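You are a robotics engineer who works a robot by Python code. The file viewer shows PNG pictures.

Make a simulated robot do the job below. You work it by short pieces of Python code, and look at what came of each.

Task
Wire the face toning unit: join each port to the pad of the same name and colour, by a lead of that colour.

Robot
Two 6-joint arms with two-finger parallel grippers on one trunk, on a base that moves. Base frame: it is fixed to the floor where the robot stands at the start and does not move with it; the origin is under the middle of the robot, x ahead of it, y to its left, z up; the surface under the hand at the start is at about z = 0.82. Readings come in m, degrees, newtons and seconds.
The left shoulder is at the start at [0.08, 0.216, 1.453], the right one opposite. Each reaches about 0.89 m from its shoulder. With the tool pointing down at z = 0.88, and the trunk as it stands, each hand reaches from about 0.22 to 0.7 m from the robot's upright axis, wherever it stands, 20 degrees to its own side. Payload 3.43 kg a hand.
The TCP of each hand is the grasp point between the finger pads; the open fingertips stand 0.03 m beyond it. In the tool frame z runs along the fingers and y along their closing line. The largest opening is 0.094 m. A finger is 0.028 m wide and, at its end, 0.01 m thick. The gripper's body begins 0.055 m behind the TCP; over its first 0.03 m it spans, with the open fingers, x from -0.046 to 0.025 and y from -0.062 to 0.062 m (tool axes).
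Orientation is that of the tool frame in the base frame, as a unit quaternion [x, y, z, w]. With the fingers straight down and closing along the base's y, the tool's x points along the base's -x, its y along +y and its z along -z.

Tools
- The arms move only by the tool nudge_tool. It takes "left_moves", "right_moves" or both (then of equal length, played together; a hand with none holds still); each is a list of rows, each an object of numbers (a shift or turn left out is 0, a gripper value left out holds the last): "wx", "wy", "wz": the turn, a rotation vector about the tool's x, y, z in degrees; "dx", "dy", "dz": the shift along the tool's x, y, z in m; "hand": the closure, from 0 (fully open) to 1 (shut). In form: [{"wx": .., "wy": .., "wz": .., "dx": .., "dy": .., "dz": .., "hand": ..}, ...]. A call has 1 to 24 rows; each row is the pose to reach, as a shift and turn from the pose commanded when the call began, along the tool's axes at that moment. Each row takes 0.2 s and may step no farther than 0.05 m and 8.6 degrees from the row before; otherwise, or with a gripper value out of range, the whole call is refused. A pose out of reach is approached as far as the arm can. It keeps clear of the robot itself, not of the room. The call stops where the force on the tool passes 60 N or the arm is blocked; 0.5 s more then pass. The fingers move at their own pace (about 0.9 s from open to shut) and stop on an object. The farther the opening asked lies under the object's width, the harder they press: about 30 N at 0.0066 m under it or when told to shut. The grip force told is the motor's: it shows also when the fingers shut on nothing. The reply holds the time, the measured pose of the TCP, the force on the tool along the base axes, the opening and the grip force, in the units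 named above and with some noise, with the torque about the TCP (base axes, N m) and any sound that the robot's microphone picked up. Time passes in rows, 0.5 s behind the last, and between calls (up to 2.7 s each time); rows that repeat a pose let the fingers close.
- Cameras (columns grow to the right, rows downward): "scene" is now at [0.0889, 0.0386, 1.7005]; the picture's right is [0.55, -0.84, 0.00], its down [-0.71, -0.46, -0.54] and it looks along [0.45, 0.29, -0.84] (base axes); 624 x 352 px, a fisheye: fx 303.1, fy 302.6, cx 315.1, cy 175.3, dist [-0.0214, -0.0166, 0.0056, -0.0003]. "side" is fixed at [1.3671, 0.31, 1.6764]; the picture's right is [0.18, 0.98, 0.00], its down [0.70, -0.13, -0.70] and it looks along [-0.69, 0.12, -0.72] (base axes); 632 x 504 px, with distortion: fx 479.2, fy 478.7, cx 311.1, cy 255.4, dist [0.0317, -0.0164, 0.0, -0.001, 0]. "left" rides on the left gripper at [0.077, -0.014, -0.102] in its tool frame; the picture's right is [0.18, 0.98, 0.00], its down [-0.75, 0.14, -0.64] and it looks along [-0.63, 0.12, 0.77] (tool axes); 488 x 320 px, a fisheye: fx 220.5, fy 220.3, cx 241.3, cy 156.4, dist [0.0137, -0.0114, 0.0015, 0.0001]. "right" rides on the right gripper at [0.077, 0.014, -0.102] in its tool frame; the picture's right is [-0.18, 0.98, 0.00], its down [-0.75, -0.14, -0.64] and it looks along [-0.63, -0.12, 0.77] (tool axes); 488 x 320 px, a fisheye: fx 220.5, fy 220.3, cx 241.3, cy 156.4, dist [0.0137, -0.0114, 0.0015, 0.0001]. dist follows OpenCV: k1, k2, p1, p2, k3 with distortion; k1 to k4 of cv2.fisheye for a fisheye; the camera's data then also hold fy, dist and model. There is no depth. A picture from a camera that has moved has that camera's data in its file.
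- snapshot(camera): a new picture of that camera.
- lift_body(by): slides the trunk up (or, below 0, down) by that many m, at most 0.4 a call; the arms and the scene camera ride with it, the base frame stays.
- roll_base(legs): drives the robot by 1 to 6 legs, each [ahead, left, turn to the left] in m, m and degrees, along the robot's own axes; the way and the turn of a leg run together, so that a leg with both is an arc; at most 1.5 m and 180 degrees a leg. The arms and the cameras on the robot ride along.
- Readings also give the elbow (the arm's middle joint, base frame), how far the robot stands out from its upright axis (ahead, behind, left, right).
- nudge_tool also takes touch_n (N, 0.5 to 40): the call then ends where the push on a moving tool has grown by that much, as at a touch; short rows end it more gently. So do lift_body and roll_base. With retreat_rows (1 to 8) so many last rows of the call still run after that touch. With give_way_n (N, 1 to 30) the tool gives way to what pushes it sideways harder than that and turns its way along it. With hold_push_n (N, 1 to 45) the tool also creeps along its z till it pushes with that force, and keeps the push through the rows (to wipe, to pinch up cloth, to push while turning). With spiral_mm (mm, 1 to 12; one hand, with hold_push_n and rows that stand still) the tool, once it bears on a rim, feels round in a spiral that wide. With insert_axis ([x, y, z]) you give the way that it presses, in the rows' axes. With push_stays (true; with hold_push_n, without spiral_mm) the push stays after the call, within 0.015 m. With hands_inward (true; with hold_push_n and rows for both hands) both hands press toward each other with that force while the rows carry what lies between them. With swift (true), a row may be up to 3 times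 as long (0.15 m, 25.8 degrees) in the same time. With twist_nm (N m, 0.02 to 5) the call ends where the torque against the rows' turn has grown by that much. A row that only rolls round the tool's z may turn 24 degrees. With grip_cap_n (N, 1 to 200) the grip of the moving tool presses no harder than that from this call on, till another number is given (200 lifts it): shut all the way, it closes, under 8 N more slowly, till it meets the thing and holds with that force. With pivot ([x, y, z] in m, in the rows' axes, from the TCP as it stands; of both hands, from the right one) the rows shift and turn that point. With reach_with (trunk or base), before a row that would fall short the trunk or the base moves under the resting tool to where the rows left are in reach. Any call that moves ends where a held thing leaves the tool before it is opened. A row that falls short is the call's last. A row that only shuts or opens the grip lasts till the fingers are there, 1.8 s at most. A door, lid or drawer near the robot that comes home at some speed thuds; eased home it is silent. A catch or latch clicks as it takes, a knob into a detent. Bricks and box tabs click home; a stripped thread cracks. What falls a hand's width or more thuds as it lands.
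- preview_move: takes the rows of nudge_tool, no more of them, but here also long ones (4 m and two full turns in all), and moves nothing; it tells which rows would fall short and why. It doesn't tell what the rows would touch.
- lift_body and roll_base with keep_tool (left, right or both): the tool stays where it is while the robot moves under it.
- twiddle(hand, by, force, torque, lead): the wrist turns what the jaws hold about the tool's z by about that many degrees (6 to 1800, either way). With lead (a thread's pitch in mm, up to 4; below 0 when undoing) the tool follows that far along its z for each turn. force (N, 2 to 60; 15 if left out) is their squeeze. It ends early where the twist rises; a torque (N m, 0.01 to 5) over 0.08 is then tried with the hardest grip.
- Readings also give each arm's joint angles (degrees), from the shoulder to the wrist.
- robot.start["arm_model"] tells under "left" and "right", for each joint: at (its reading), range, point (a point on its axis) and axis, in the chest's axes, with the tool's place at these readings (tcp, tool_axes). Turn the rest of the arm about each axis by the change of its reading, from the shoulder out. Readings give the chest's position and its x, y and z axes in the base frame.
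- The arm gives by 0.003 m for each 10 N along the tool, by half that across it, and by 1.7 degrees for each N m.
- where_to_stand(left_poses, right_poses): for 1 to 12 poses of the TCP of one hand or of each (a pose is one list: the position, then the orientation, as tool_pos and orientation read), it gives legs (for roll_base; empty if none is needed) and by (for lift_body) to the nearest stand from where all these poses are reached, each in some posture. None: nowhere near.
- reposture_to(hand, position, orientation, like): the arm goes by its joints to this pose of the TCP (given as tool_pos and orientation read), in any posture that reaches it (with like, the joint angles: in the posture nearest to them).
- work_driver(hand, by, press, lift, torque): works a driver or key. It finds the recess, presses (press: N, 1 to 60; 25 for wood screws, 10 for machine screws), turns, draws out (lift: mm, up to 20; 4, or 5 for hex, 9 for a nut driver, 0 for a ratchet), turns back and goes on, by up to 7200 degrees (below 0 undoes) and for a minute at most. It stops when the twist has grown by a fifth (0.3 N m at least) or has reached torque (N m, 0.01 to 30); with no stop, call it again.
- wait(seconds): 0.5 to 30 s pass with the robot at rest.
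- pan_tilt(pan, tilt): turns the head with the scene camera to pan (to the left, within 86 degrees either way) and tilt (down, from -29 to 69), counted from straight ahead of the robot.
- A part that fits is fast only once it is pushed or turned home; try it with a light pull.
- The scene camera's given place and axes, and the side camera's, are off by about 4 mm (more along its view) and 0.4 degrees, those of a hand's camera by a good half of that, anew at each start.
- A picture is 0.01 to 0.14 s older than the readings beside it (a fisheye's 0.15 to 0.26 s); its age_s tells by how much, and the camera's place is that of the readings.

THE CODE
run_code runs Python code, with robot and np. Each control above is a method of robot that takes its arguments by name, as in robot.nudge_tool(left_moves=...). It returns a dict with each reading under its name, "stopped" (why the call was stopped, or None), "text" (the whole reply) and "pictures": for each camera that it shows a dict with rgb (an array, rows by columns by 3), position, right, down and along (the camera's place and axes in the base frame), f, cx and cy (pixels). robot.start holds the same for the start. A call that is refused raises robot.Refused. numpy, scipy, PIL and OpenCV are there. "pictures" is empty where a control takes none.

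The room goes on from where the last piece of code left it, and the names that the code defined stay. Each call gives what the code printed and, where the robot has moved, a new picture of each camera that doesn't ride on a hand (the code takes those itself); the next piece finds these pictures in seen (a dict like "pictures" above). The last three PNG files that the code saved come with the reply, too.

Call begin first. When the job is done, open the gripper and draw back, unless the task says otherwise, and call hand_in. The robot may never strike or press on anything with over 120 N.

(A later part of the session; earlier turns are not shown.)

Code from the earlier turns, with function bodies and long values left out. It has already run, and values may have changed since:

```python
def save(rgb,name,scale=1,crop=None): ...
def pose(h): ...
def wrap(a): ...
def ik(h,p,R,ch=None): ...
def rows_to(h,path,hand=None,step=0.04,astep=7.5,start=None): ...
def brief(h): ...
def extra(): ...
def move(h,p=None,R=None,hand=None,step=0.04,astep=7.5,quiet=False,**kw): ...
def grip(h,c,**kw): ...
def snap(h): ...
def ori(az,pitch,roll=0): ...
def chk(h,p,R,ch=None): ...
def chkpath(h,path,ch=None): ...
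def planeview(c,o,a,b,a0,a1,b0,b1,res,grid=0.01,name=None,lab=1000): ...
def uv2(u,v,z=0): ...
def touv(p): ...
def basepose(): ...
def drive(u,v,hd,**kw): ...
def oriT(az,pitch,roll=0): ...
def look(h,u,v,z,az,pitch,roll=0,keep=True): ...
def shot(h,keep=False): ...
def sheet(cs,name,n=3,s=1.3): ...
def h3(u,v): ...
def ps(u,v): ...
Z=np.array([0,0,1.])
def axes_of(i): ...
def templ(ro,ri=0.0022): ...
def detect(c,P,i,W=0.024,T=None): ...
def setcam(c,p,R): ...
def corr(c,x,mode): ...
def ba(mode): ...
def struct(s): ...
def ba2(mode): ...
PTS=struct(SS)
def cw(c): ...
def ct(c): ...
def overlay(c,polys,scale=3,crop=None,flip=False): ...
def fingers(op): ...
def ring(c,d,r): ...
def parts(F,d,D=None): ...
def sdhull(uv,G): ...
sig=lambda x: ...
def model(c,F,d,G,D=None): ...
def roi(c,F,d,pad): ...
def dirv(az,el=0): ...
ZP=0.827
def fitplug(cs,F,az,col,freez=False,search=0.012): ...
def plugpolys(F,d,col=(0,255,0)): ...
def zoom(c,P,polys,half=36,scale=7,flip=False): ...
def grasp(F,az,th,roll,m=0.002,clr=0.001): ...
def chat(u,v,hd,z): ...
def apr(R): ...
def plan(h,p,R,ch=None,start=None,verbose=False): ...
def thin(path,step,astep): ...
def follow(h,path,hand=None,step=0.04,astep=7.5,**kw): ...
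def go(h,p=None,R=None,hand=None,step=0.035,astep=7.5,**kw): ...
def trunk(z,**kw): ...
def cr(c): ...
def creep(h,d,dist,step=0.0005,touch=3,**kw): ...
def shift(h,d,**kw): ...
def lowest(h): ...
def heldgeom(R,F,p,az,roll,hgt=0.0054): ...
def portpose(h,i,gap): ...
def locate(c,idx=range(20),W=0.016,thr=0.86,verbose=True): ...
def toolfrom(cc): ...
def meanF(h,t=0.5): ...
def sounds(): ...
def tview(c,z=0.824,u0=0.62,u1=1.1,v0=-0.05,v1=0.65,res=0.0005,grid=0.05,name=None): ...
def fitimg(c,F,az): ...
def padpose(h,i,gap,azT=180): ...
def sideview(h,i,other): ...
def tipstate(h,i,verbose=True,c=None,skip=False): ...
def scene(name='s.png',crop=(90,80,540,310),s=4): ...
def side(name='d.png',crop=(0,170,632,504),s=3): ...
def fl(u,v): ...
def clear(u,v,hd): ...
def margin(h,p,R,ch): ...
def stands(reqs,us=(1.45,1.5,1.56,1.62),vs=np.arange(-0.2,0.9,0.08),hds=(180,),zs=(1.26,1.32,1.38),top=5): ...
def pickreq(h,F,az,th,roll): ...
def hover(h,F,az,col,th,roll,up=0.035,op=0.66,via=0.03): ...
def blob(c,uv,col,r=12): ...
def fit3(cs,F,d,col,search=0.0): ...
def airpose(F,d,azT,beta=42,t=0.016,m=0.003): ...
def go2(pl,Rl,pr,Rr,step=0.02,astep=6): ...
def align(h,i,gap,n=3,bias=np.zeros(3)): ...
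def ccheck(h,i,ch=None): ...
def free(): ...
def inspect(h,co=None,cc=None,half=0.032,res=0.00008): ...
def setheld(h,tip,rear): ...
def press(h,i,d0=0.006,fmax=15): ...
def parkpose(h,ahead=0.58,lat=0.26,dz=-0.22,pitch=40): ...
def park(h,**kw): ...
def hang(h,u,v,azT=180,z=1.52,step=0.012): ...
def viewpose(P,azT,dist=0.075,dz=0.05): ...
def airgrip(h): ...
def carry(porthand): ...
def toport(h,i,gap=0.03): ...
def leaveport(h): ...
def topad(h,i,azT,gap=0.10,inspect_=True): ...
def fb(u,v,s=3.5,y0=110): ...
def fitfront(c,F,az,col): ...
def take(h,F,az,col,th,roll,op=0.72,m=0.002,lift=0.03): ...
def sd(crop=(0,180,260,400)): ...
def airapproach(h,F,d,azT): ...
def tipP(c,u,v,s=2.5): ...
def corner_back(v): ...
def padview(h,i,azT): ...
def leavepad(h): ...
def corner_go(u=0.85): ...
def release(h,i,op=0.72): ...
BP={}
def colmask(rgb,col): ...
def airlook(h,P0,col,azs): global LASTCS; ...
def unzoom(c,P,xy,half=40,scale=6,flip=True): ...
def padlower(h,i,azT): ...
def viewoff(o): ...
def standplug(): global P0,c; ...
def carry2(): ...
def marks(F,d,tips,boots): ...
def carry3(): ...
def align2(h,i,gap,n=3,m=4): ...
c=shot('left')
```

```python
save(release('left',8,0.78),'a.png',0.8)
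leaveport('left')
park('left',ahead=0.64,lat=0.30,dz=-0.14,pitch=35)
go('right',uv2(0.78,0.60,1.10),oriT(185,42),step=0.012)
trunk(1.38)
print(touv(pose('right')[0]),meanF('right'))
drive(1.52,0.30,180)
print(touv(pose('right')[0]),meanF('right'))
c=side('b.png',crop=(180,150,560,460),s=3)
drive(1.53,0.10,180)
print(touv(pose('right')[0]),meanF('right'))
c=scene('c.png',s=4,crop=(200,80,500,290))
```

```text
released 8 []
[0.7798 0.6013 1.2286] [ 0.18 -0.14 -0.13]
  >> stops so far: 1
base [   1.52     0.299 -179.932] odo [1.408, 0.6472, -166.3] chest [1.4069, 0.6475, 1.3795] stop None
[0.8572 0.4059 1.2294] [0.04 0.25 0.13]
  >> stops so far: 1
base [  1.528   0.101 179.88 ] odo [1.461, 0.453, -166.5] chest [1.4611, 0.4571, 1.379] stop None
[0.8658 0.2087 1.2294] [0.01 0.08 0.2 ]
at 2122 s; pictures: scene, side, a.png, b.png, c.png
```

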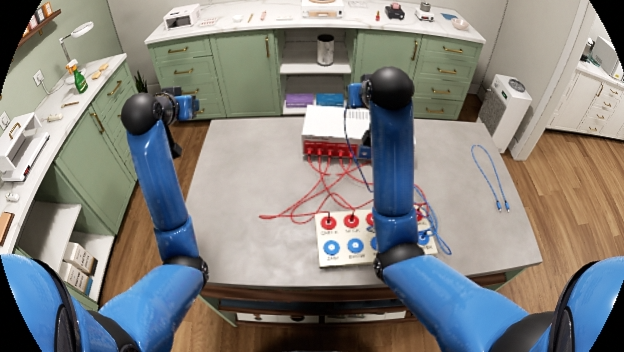

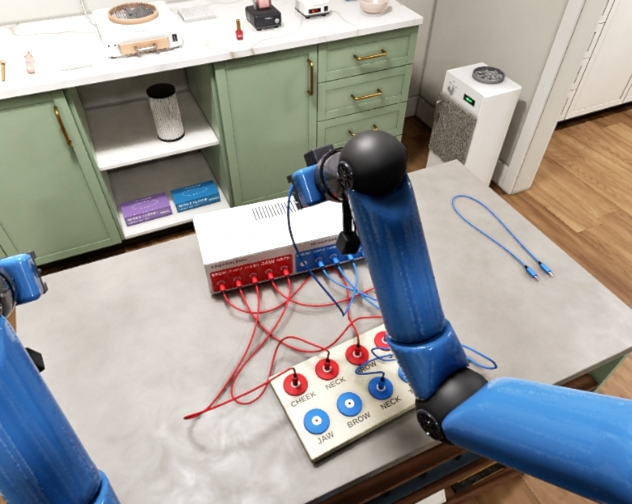

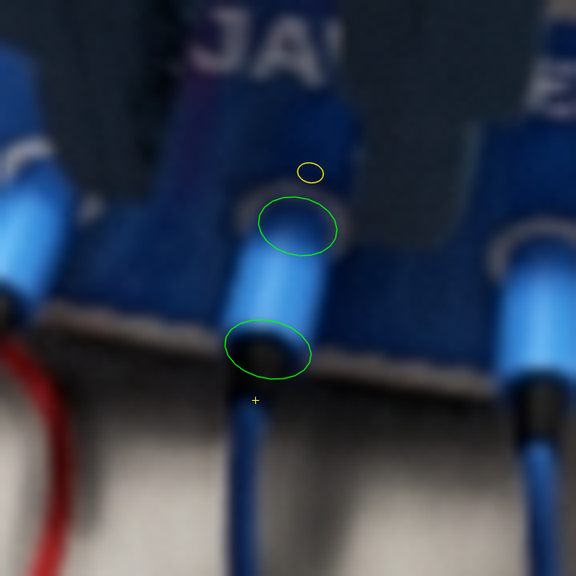

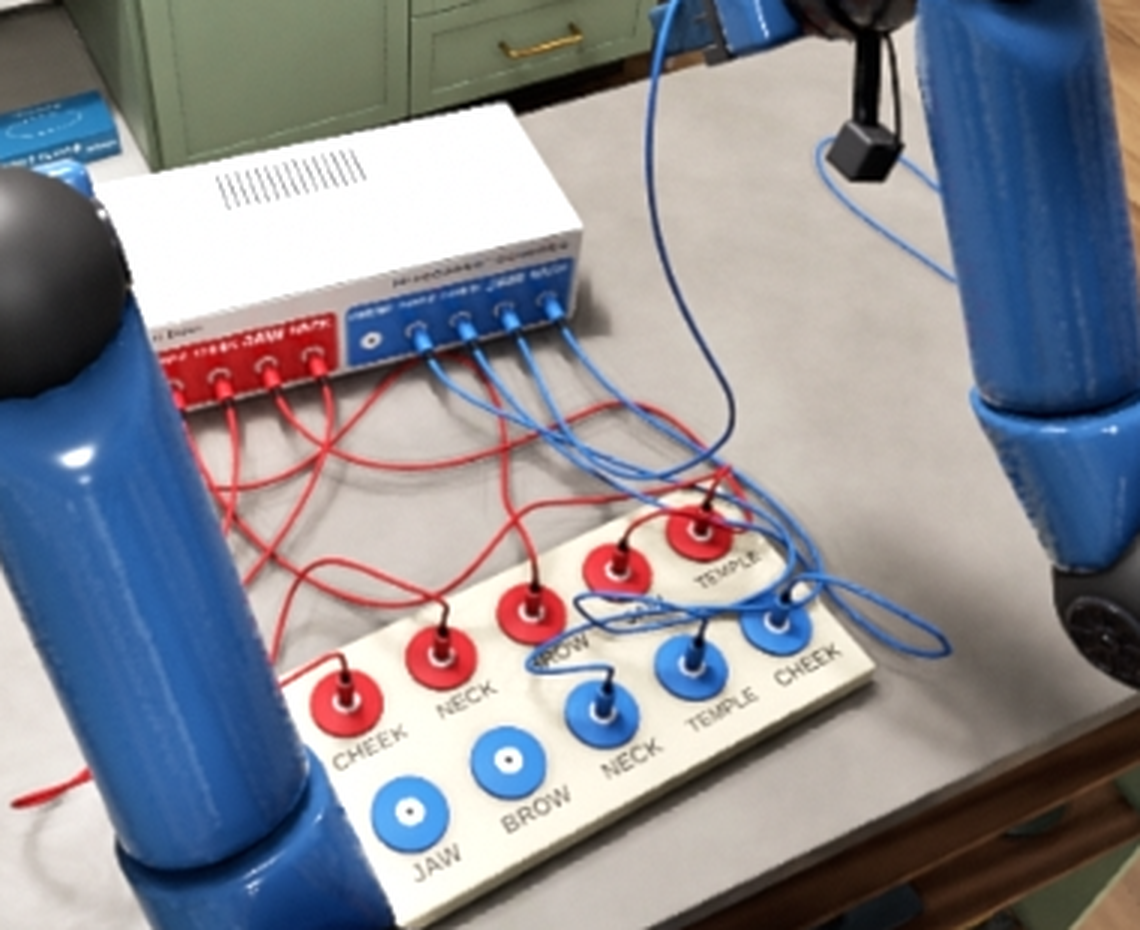

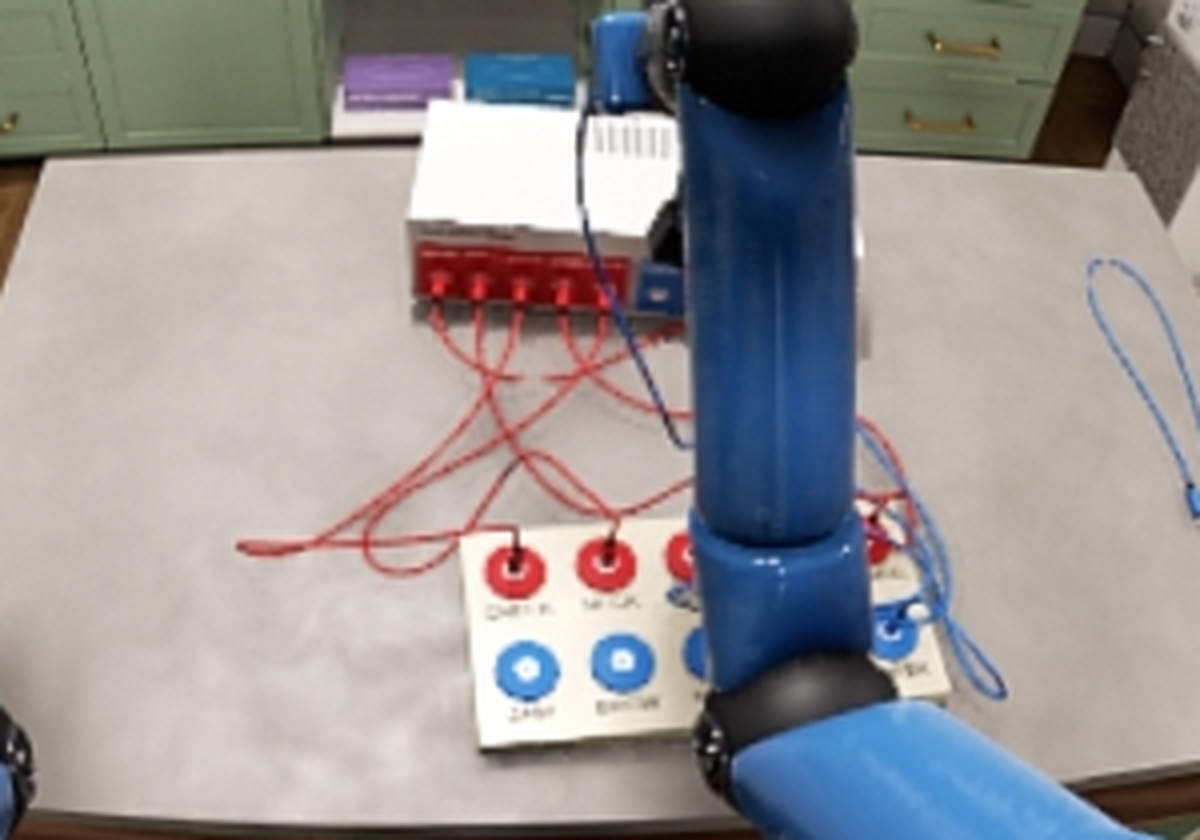

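```python
go('right',uv2(0.85,0.07,1.12),oriT(175,45),step=0.012)
go('right',uv2(0.90,0.03,1.03),oriT(172,47),step=0.010)
print(meanF('right')); c=side('a.png',crop=(150,200,520,480),s=3)
go('right',uv2(1.02,0.07,1.02),oriT(172,47),step=0.008)
print(meanF('right')); c=side('b.png',crop=(150,200,520,480),s=3)
p,R=padpose('right',15,0.125,175); go('right',p,R,step=0.008)
print(meanF('right')); save(shot('right')['rgb'][::-1,::-1],'c.png',2.5)
```

```text
[-0.01 -0.11 -0.18]
[ 0.18 -0.22  0.15]
[ 0.06 -0.46 -0.21]
at 2139 s; pictures: scene, side, a.png, b.png, c.png
```

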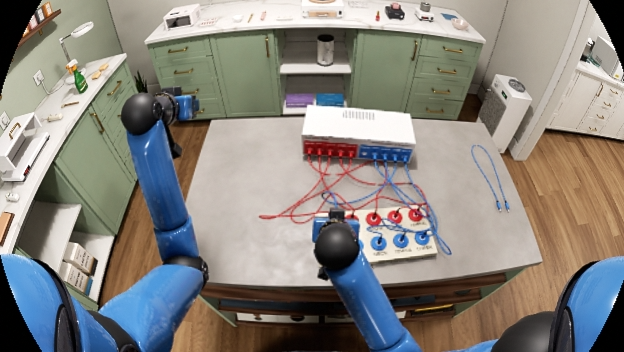

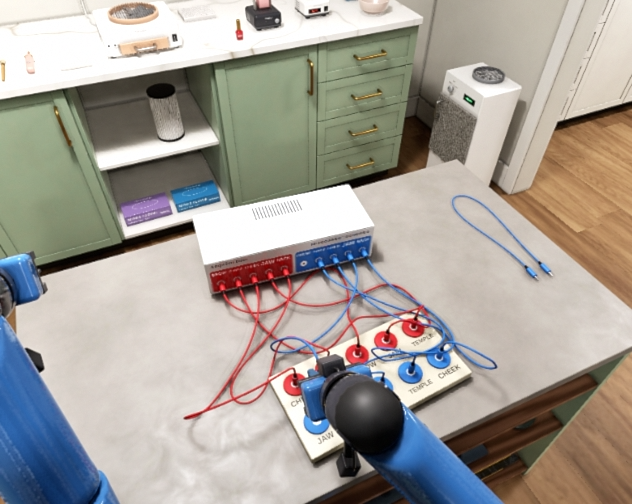

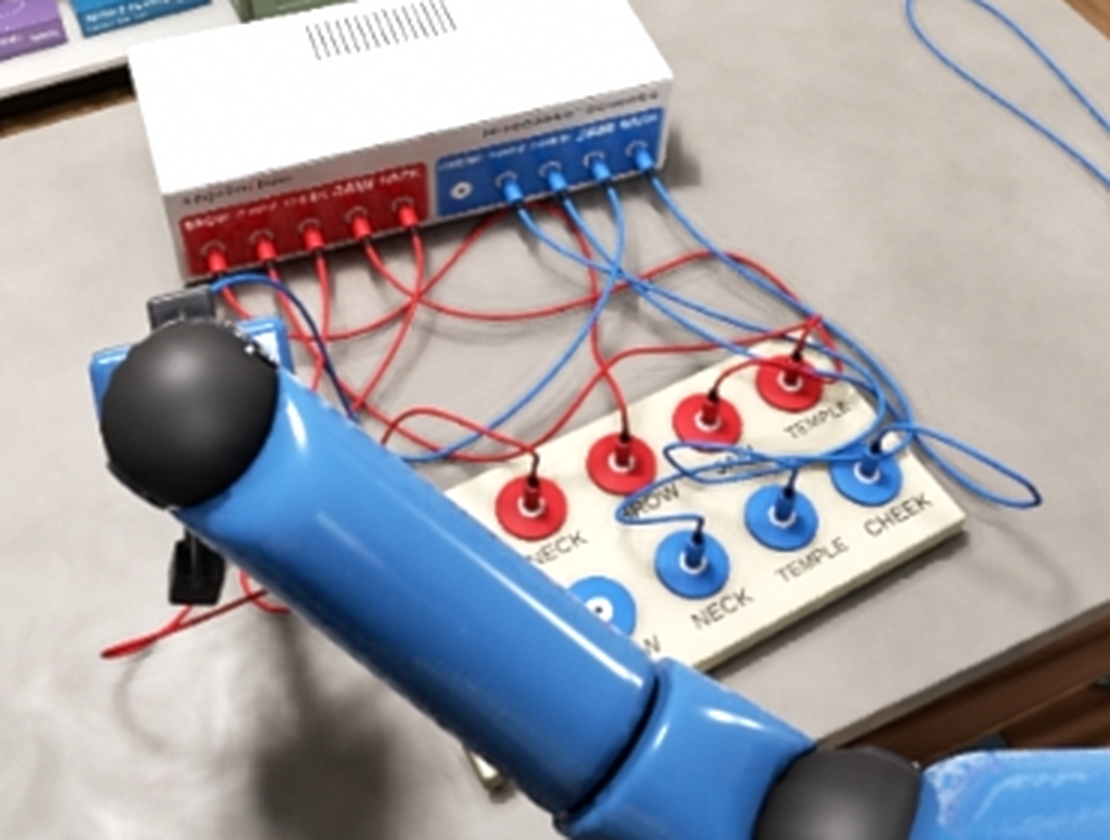

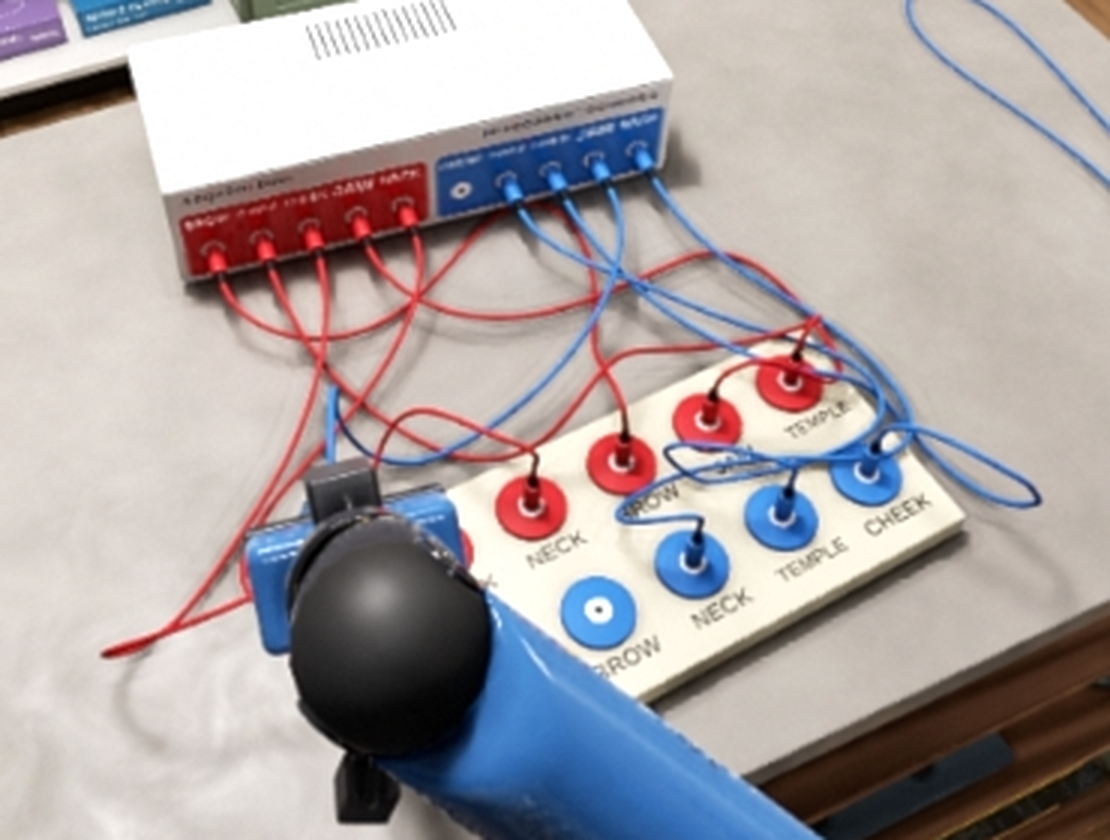

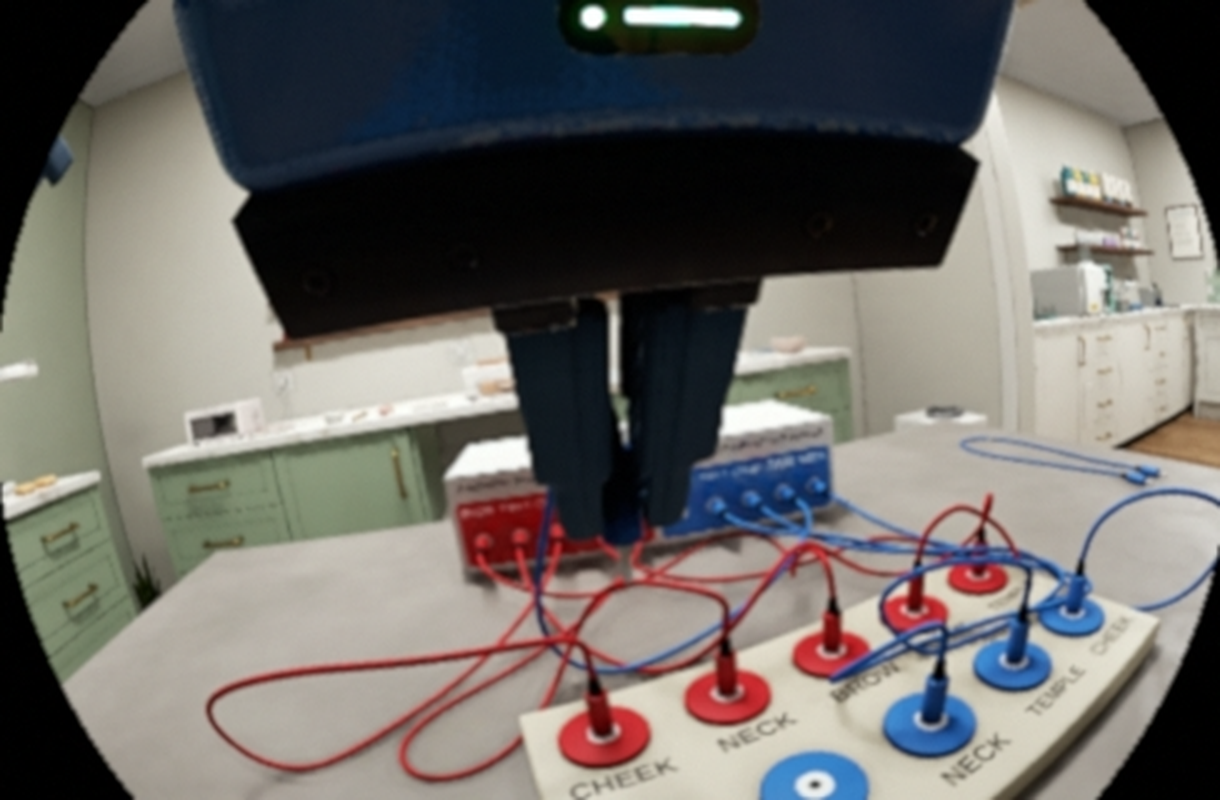

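```python
padview('right',15,175)
```

```text
(np.float64(19.5), array([ -9.,  12.,   0., 111.,  37., -96., -47.]))
sockets [16] shift mm [-0.4  0.8  1.3] rms px 0.03
no sockets seen
gap 125.2 lateral [0.4 0.1 0. ] tilt 0.3
right view dist 0.195 off-normal 22
at 2144 s; pictures: scene, side, a.png, b.png
```

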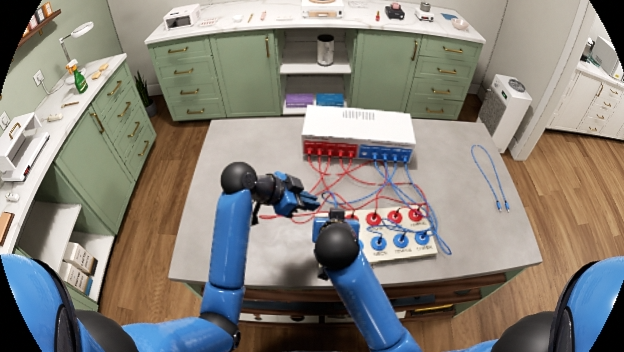

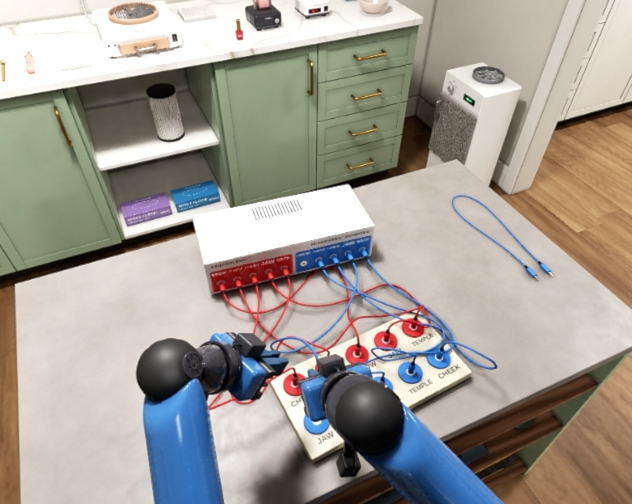

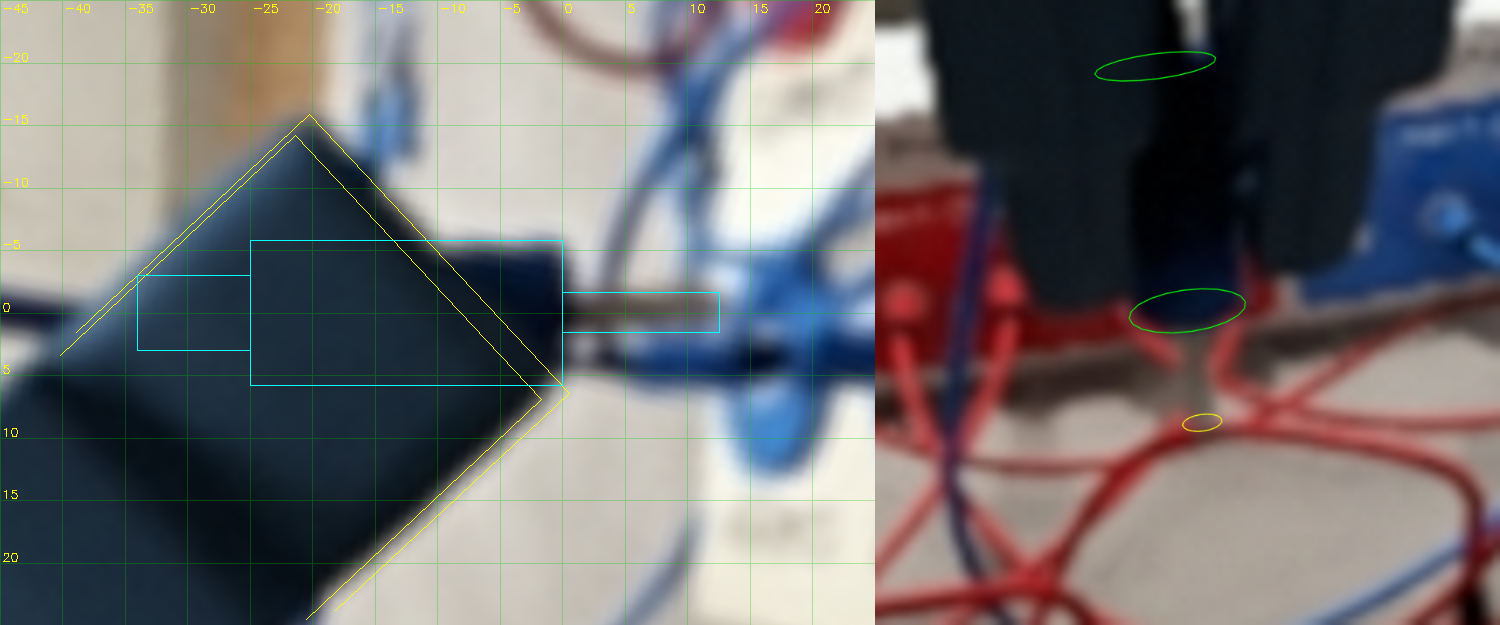

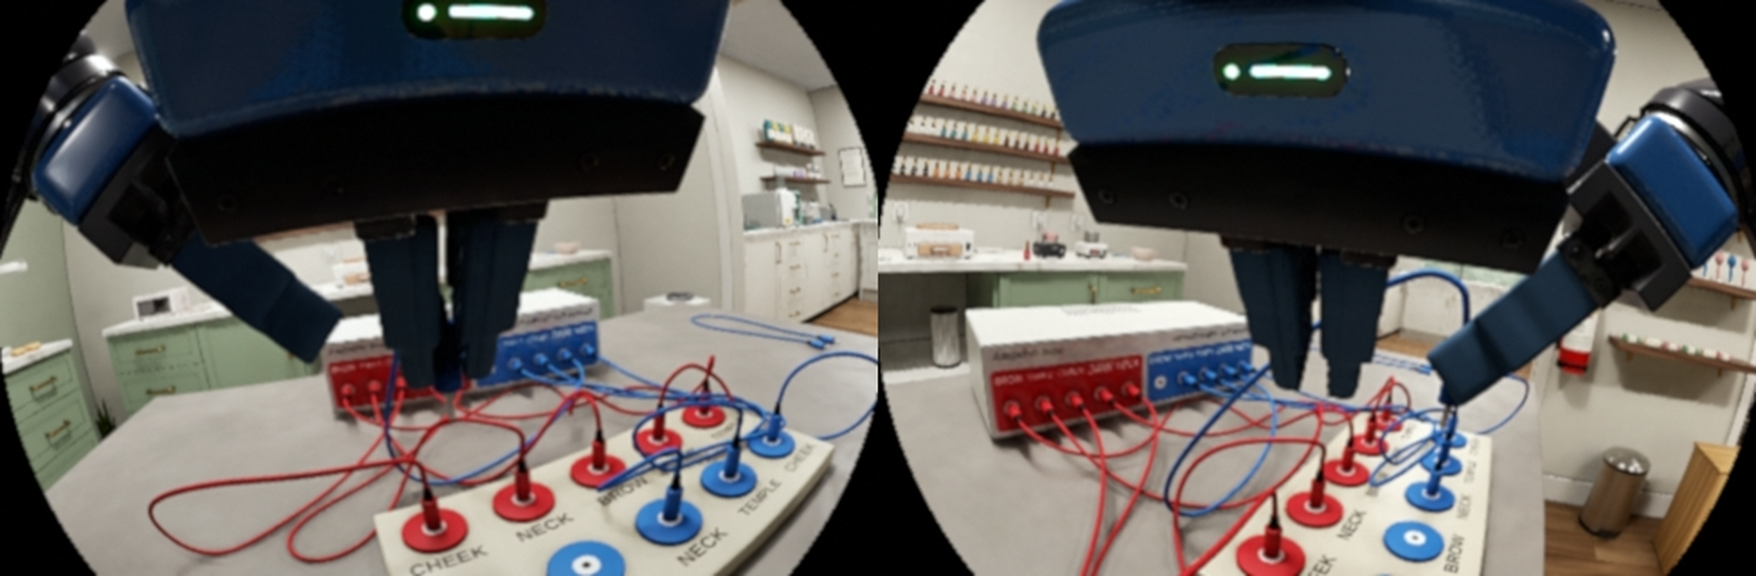

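```python
setheld('right',(13.0,0.5),(-42,0.3))
viewoff('left')
p,R=padpose('right',15,0.07,178); go('right',p,R,step=0.008)
p,R=padpose('right',15,0.016,178); go('right',p,R,step=0.008)
align('right',15,0.005,4)
c=side('b.png',crop=(150,200,520,480),s=3)
im,cc,_=sideview('right',15,None); save(im,'a.png',0.8); save(cc['rgb'][::-1,::-1],'c.png',2.5); print(meanF('right'))
```

```text
(array([0.0114, 0.    , 0.0379]), array([0.6847, 0.    , 0.7289])) turn 0.2
sockets [15, 16] shift mm [-0.4  1.1 -0.2] rms px 0.10
gap 15.7 lateral [-1.1  0.5  0. ] tilt 0.1
sockets [15, 16] shift mm [-0.7  1.4  0.1] rms px 0.12
gap 5.0 lateral [ 0.2 -0.4  0. ] tilt 0.1
sockets [15, 16] shift mm [-0.6  1.4  0.1] rms px 0.11
gap 5.1 lateral [ 0.3 -0.4  0. ] tilt 0.1
[ 0.21 -0.26 -0.33]
at 2154 s; pictures: scene, side, b.png, a.png, c.png
```

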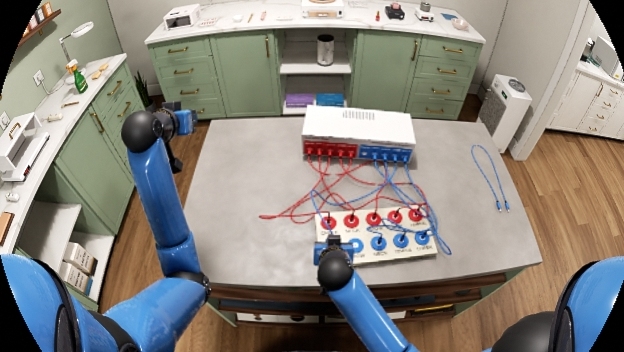

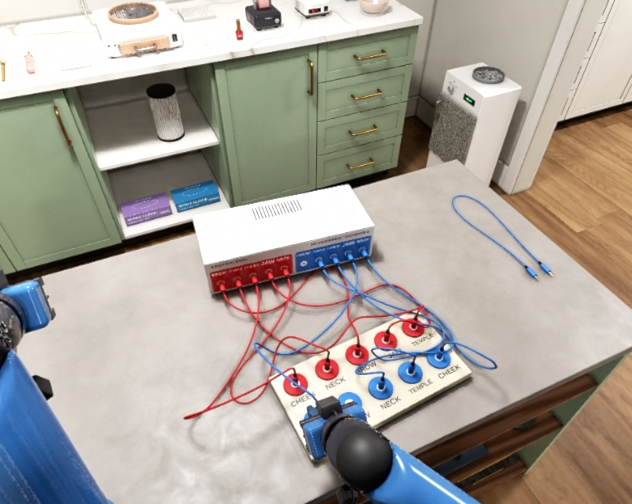

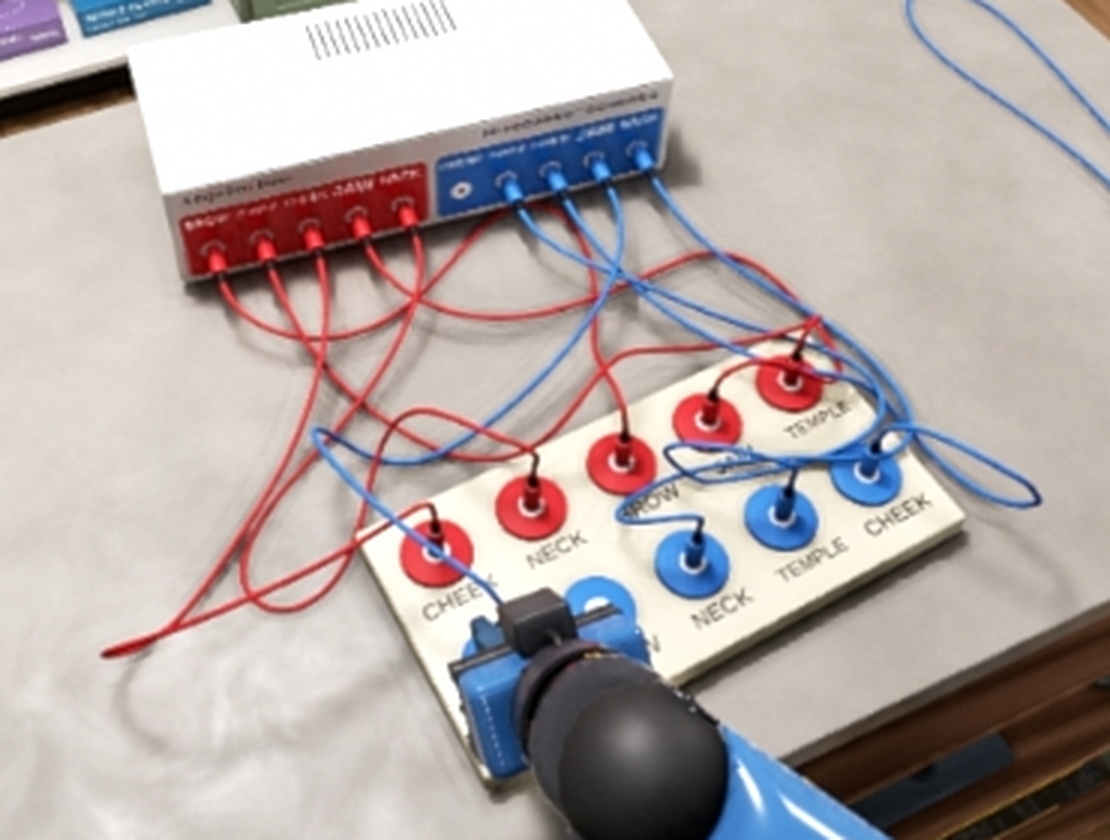

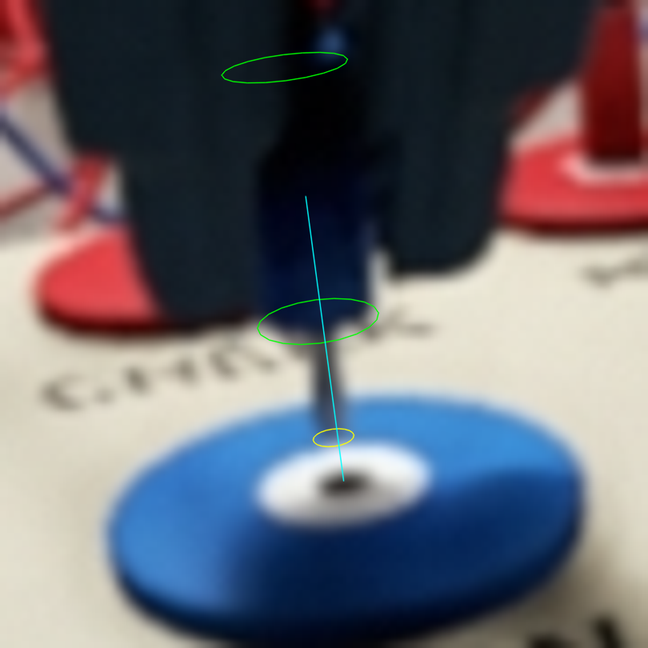

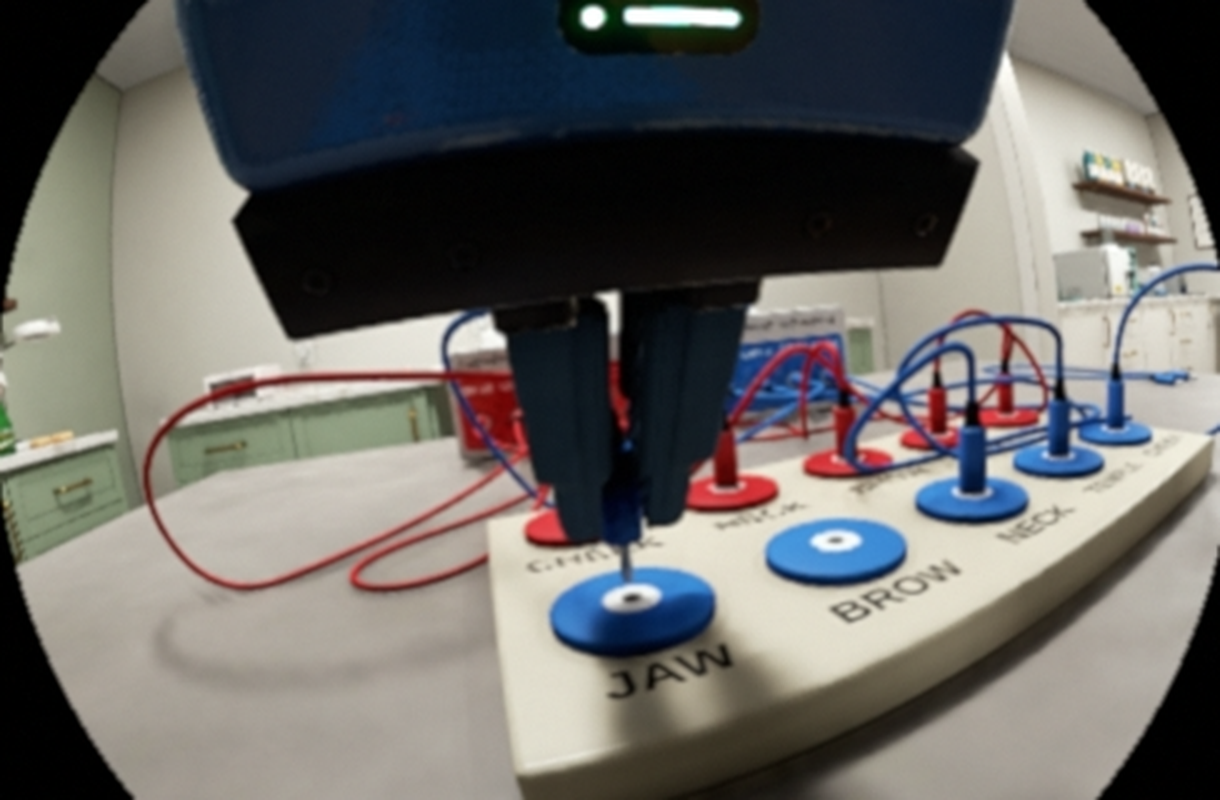

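```python
shift('right',uv2(0,0.0006,0))
ok=press('right',15)
im,cc,_=sideview('right',15,None); save(im,'b.png',0.8)
```

```text
enter gap -3.7 Fn 2.4 side [ 0.2 -1.1  0. ]  []
  push gap -8.2 Fn 8.4 side [ 0.2 -1.1  0. ]  []
  push gap -12.6 Fn 1.9 side [-1.5  0.2  0. ] touch ['heard: snap']
  ease gap -12.5 Fn 1.3 side [-2.4 -0.7  0. ]  []
  ease gap -11.9 Fn -0.9 side [-2.6 -1.   0. ]  []
  ease gap -12.6 Fn -3.1 side [-2.4 -1.1  0. ]  []
HOLDS
sockets [16] shift mm [ 0.2 -0.1 -0.7] rms px 0.01
gap -13.3 lateral [ 0.6 -0.2  0. ] tilt 0.2
at 2175 s; pictures: scene, side, b.png
```

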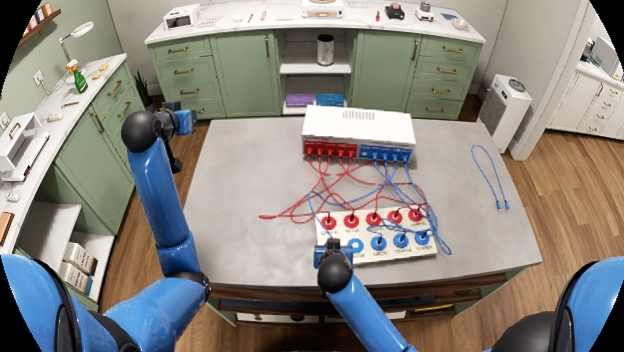

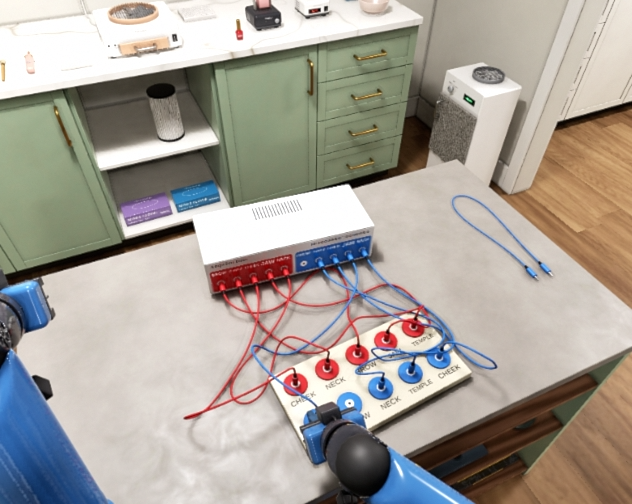

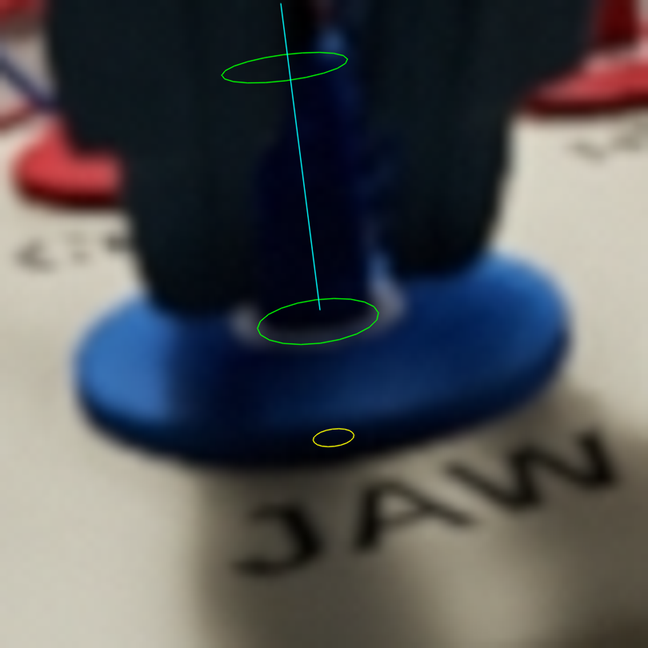

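```python
save(release('right',15),'a.png',0.8)
shift('right',uv2(0.01,0.0,0.07),step=0.015)
go('right',pose('right')[0]+Z*0.09,oriT(178,35))
trunk(1.42)
park('right',ahead=0.6,lat=0.33,dz=-0.17,pitch=33); park('left',ahead=0.6,lat=0.30,dz=-0.17,pitch=33)
c=side('b.png',crop=(400,160,632,340),s=5)
for nm,F,az in (('a',uv2(0.9207,0.767,ZP),13.6+3),('b',uv2(0.9193,0.809,ZP),13.6+0)):
    o=stands(pickreq('left',F,az,70,0),us=(1.45,1.52,1.58),vs=np.arange(0.3,1.25,0.1),hds=(180,),zs=(1.36,1.42,1.48),top=6)
    print(chk('left',*grasp(F,az,70,0)[:2],chat(*o[0][1:])))
print(robot.start['arm_model']['left'])
```

```text
released 15 []
[(1.4, 1.45, 1.1, 180, 1.42), (0.8, 1.45, 0.8, 180, 1.42), (0.7, 1.45, 0.9, 180, 1.42), (-2.7, 1.45, 1.2, 180, 1.36), (-5.2, 1.45, 0.8, 180, 1.36), (-7.3, 1.45, 1.0, 180, 1.36)]
(np.float64(1.4), array([ 13.,  40.,   0.,  34.,  -3., -94., 171.]))
[(2.4, 1.45, 0.9, 180, 1.42), (-0.3, 1.45, 1.1, 180, 1.42), (-1.9, 1.45, 0.8, 180, 1.36), (-5.3, 1.45, 1.0, 180, 1.36), (-5.4, 1.45, 1.2, 180, 1.36), (-5.5, 1.45, 1.0, 180, 1.42)]
(np.float64(4.3), array([ -13.,   41.,    0.,   33.,    4.,  -94., -168.]))
{'at': [42.85, 11.12, 0.0, 103.81, 0.02, -114.9, -42.81], 'range': [[-107.0, 107.0], [-66.0, 124.0], [0.0, 0.0], [2.0, 147.0], [-164.0, 164.0], [-115.0, 115.0], [-172.0, 172.0]], 'point': [[0.0796, 0.2154, 0.1021], [0.0796, 0.2154, 0.0003], [0.095, 0.2297, -0.1064], [0.1576, 0.2877, -0.3482], [0.2366, 0.361, -0.3389], [0.3802, 0.4941, -0.2479], [0.3802, 0.4942, -0.3179]], 'axis': [[-0.0002, -0.0001, 1.0], [0.68, -0.7332, 0.0001], [0.0, 0.0, 0.0], [0.68, -0.7332, 0.0001], [-0.6648, -0.6166, -0.4217], [0.6799, -0.7333, 0.0004], [-0.0008, -0.0002, 1.0]], 'slides': [False, False, False, False, False, False, False], 'tcp': [0.3803, 0.4942, -0.4529], 'tool_axes':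 [[-1.0, -0.0006, -0.0008], [-0.0006, 1.0, 0.0002], [0.0008, 0.0002, -1.0]]}
at 2185 s; pictures: scene, side, a.png, b.png
```

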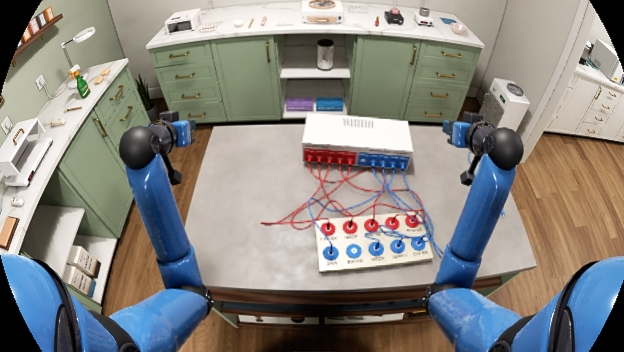

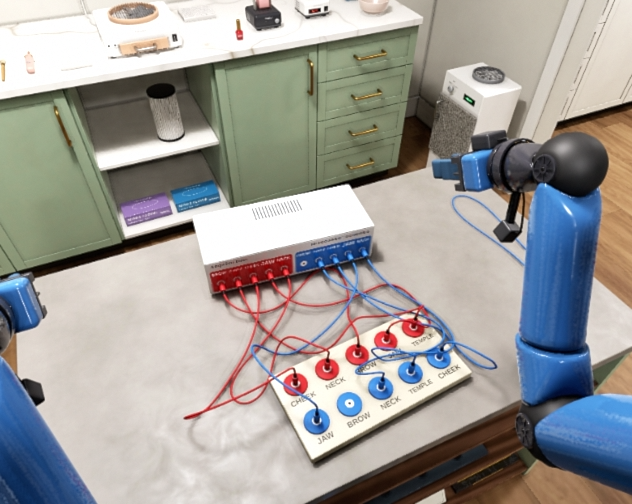

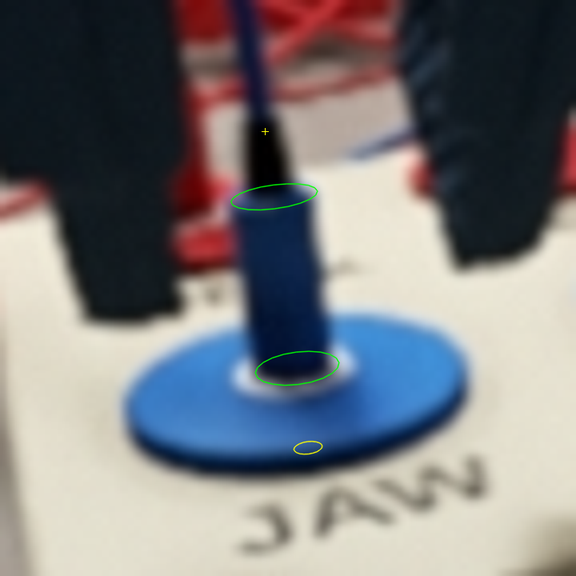

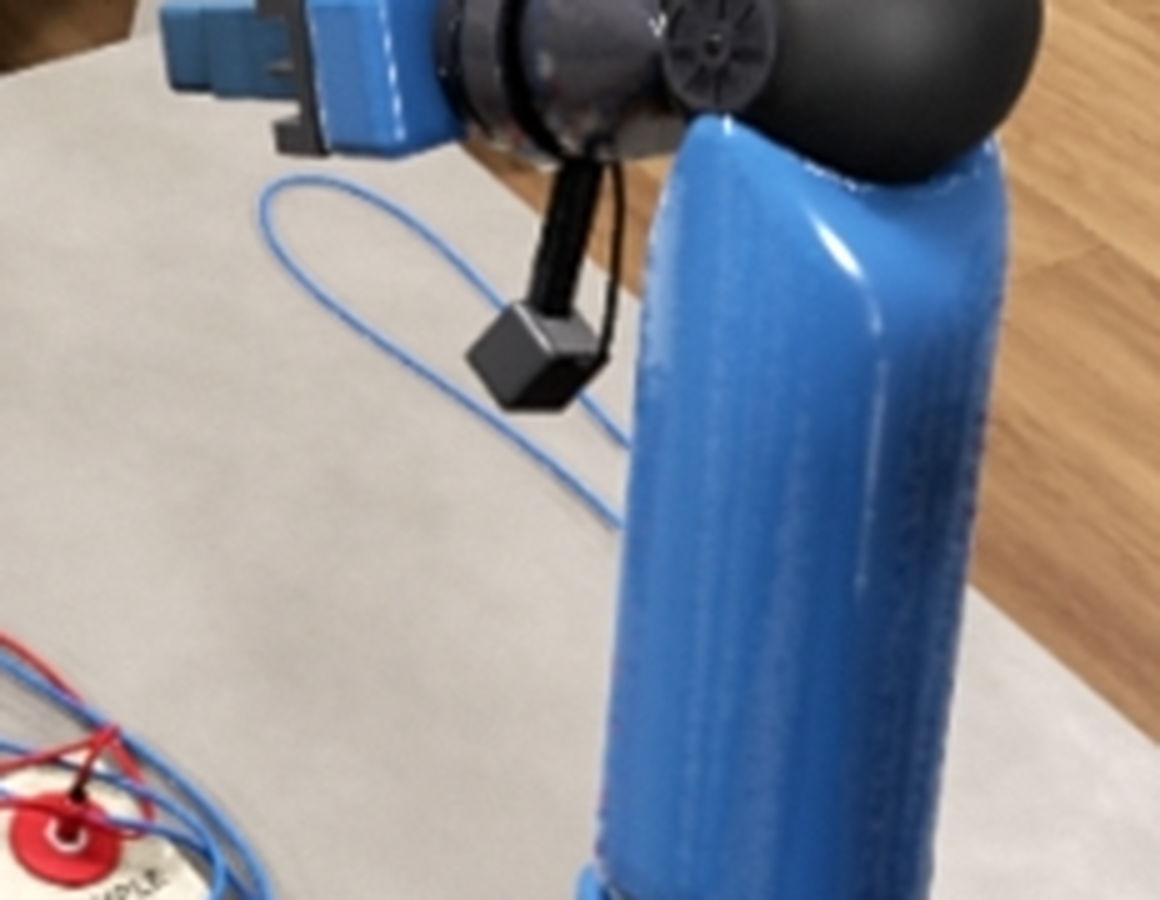

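```python
for h in ('left','right'):
  for nm,F,az in (('a',uv2(0.9207,0.767,ZP),13.6+3),('b',uv2(0.9193,0.809,ZP),13.6+0)):
    o=stands(pickreq(h,F,az,70,0),us=(1.2,1.3,1.38,1.45),vs=(0.9,1.0,1.1,1.2,1.28),hds=(180,200),zs=(1.34,1.40,1.46),top=5)
    print(h,nm,chk(h,*grasp(F,az,70,0)[:2],chat(*o[0][1:])))
```

```text
[(4.7, 1.3, 1.28, 180, 1.46), (1.4, 1.38, 1.28, 180, 1.4), (1.1, 1.2, 1.28, 180, 1.46), (-0.1, 1.3, 1.28, 200, 1.4), (-1.8, 1.45, 1.1, 180, 1.4)]
left a (np.float64(21.0), array([ 37.,  27.,   0.,  51., -11., -94., 146.]))
[(7.6, 1.3, 1.28, 200, 1.46), (6.7, 1.38, 1.28, 180, 1.46), (2.1, 1.38, 1.2, 200, 1.4), (2.0, 1.3, 1.28, 180, 1.46), (1.5, 1.45, 1.2, 180, 1.4)]
left b (np.float64(17.1), array([  7.,  37.,   0.,  32.,  -9., -87., 155.]))
[(-99.0, 1.2, 1.28, 180, 1.34), (-99.0, 1.2, 1.28, 180, 1.4), (-99.0, 1.2, 1.28, 180, 1.46), (-99.0, 1.3, 1.28, 180, 1.34), (-99.0, 1.3, 1.28, 180, 1.4)]
right a None
[(-0.2, 1.45, 1.0, 200, 1.34), (-99.0, 1.2, 1.28, 180, 1.34), (-99.0, 1.2, 1.28, 180, 1.4), (-99.0, 1.2, 1.28, 180, 1.46), (-99.0, 1.3, 1.28, 180, 1.34)]
right b (np.float64(15.7), array([ -18.,   47.,    0.,   36.,   12.,  -99., -142.]))
at 2185 s; pictures: none, as the robot has not moved
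```

```python
park('right',ahead=0.58,lat=0.20,dz=-0.17,pitch=33)
drive(1.53,1.0,180); drive(1.46,1.0,180)
go('left',uv2(0.90,0.79,0.92),oriT(180,72),hand=0.0)
cB=cr(shot('left')); ims=[]
for nm,(u,v,a) in dict(a=(0.9207,0.767,3),b=(0.9193,0.809,0)).items():
    F,az,e=fitplug([cB],uv2(u,v,ZP),a+13.6,'b',search=0.008); BP[nm]=(F,az); print(nm,np.round(touv(F),4),'azT %.1f err %.2f'%(az-13.6,e)); ims.append(zoom(cB,F-dirv(az)*0.012,plugpolys(F,dirv(az)),35,7))
save(np.hstack(ims),'a.png')
for nm in 'ab':
    F,az=BP[nm]; p,R,_,_=grasp(F,az,70,0)
    o=stands([('left',p-Z*0.005,R),('left',p+Z*0.04,R)],us=(1.2,1.3,1.38,1.45),vs=(0.7,0.8,1.1,1.2,1.28),hds=(180,195),zs=(1.38,1.42,1.46,1.5),top=6)
    print(nm,chk('left',p,R,chat(*o[0][1:])))
```

```text
>> stops so far: 1
base [  1.533   1.004 179.609] odo [1.2571, 1.3327, -167.1] chest [1.2536, 1.3363, 1.4186] stop None
  >> stops so far: 1
base [  1.458   0.999 179.921] odo [1.1857, 1.3116, -166.3] chest [1.1823, 1.3138, 1.4172] stop None
a [0.9128 0.7785 0.827 ] azT -4.3 err 0.17
b [0.9157 0.8182 0.827 ] azT -3.3 err 0.16
[(15.8, 1.2, 1.28, 180, 1.5), (14.3, 1.3, 1.28, 180, 1.5), (12.4, 1.3, 1.28, 180, 1.46), (12.4, 1.38, 1.28, 180, 1.42), (10.1, 1.3, 1.28, 195, 1.46), (9.1, 1.45, 1.2, 180, 1.38)]
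a (np.float64(23.7), array([ 43.,  12.,   0.,  66., -14., -91., 134.]))
[(17.1, 1.3, 1.28, 180, 1.5), (13.5, 1.2, 1.28, 180, 1.5), (13.2, 1.3, 1.28, 195, 1.46), (9.8, 1.38, 1.2, 195, 1.42), (9.2, 1.3, 1.28, 180, 1.46), (8.7, 1.38, 1.28, 180, 1.42)]
b (np.float64(24.5), array([ 31.,  23.,   0.,  49., -11., -89., 148.]))
at 2197 s; pictures: scene, side, a.png
```

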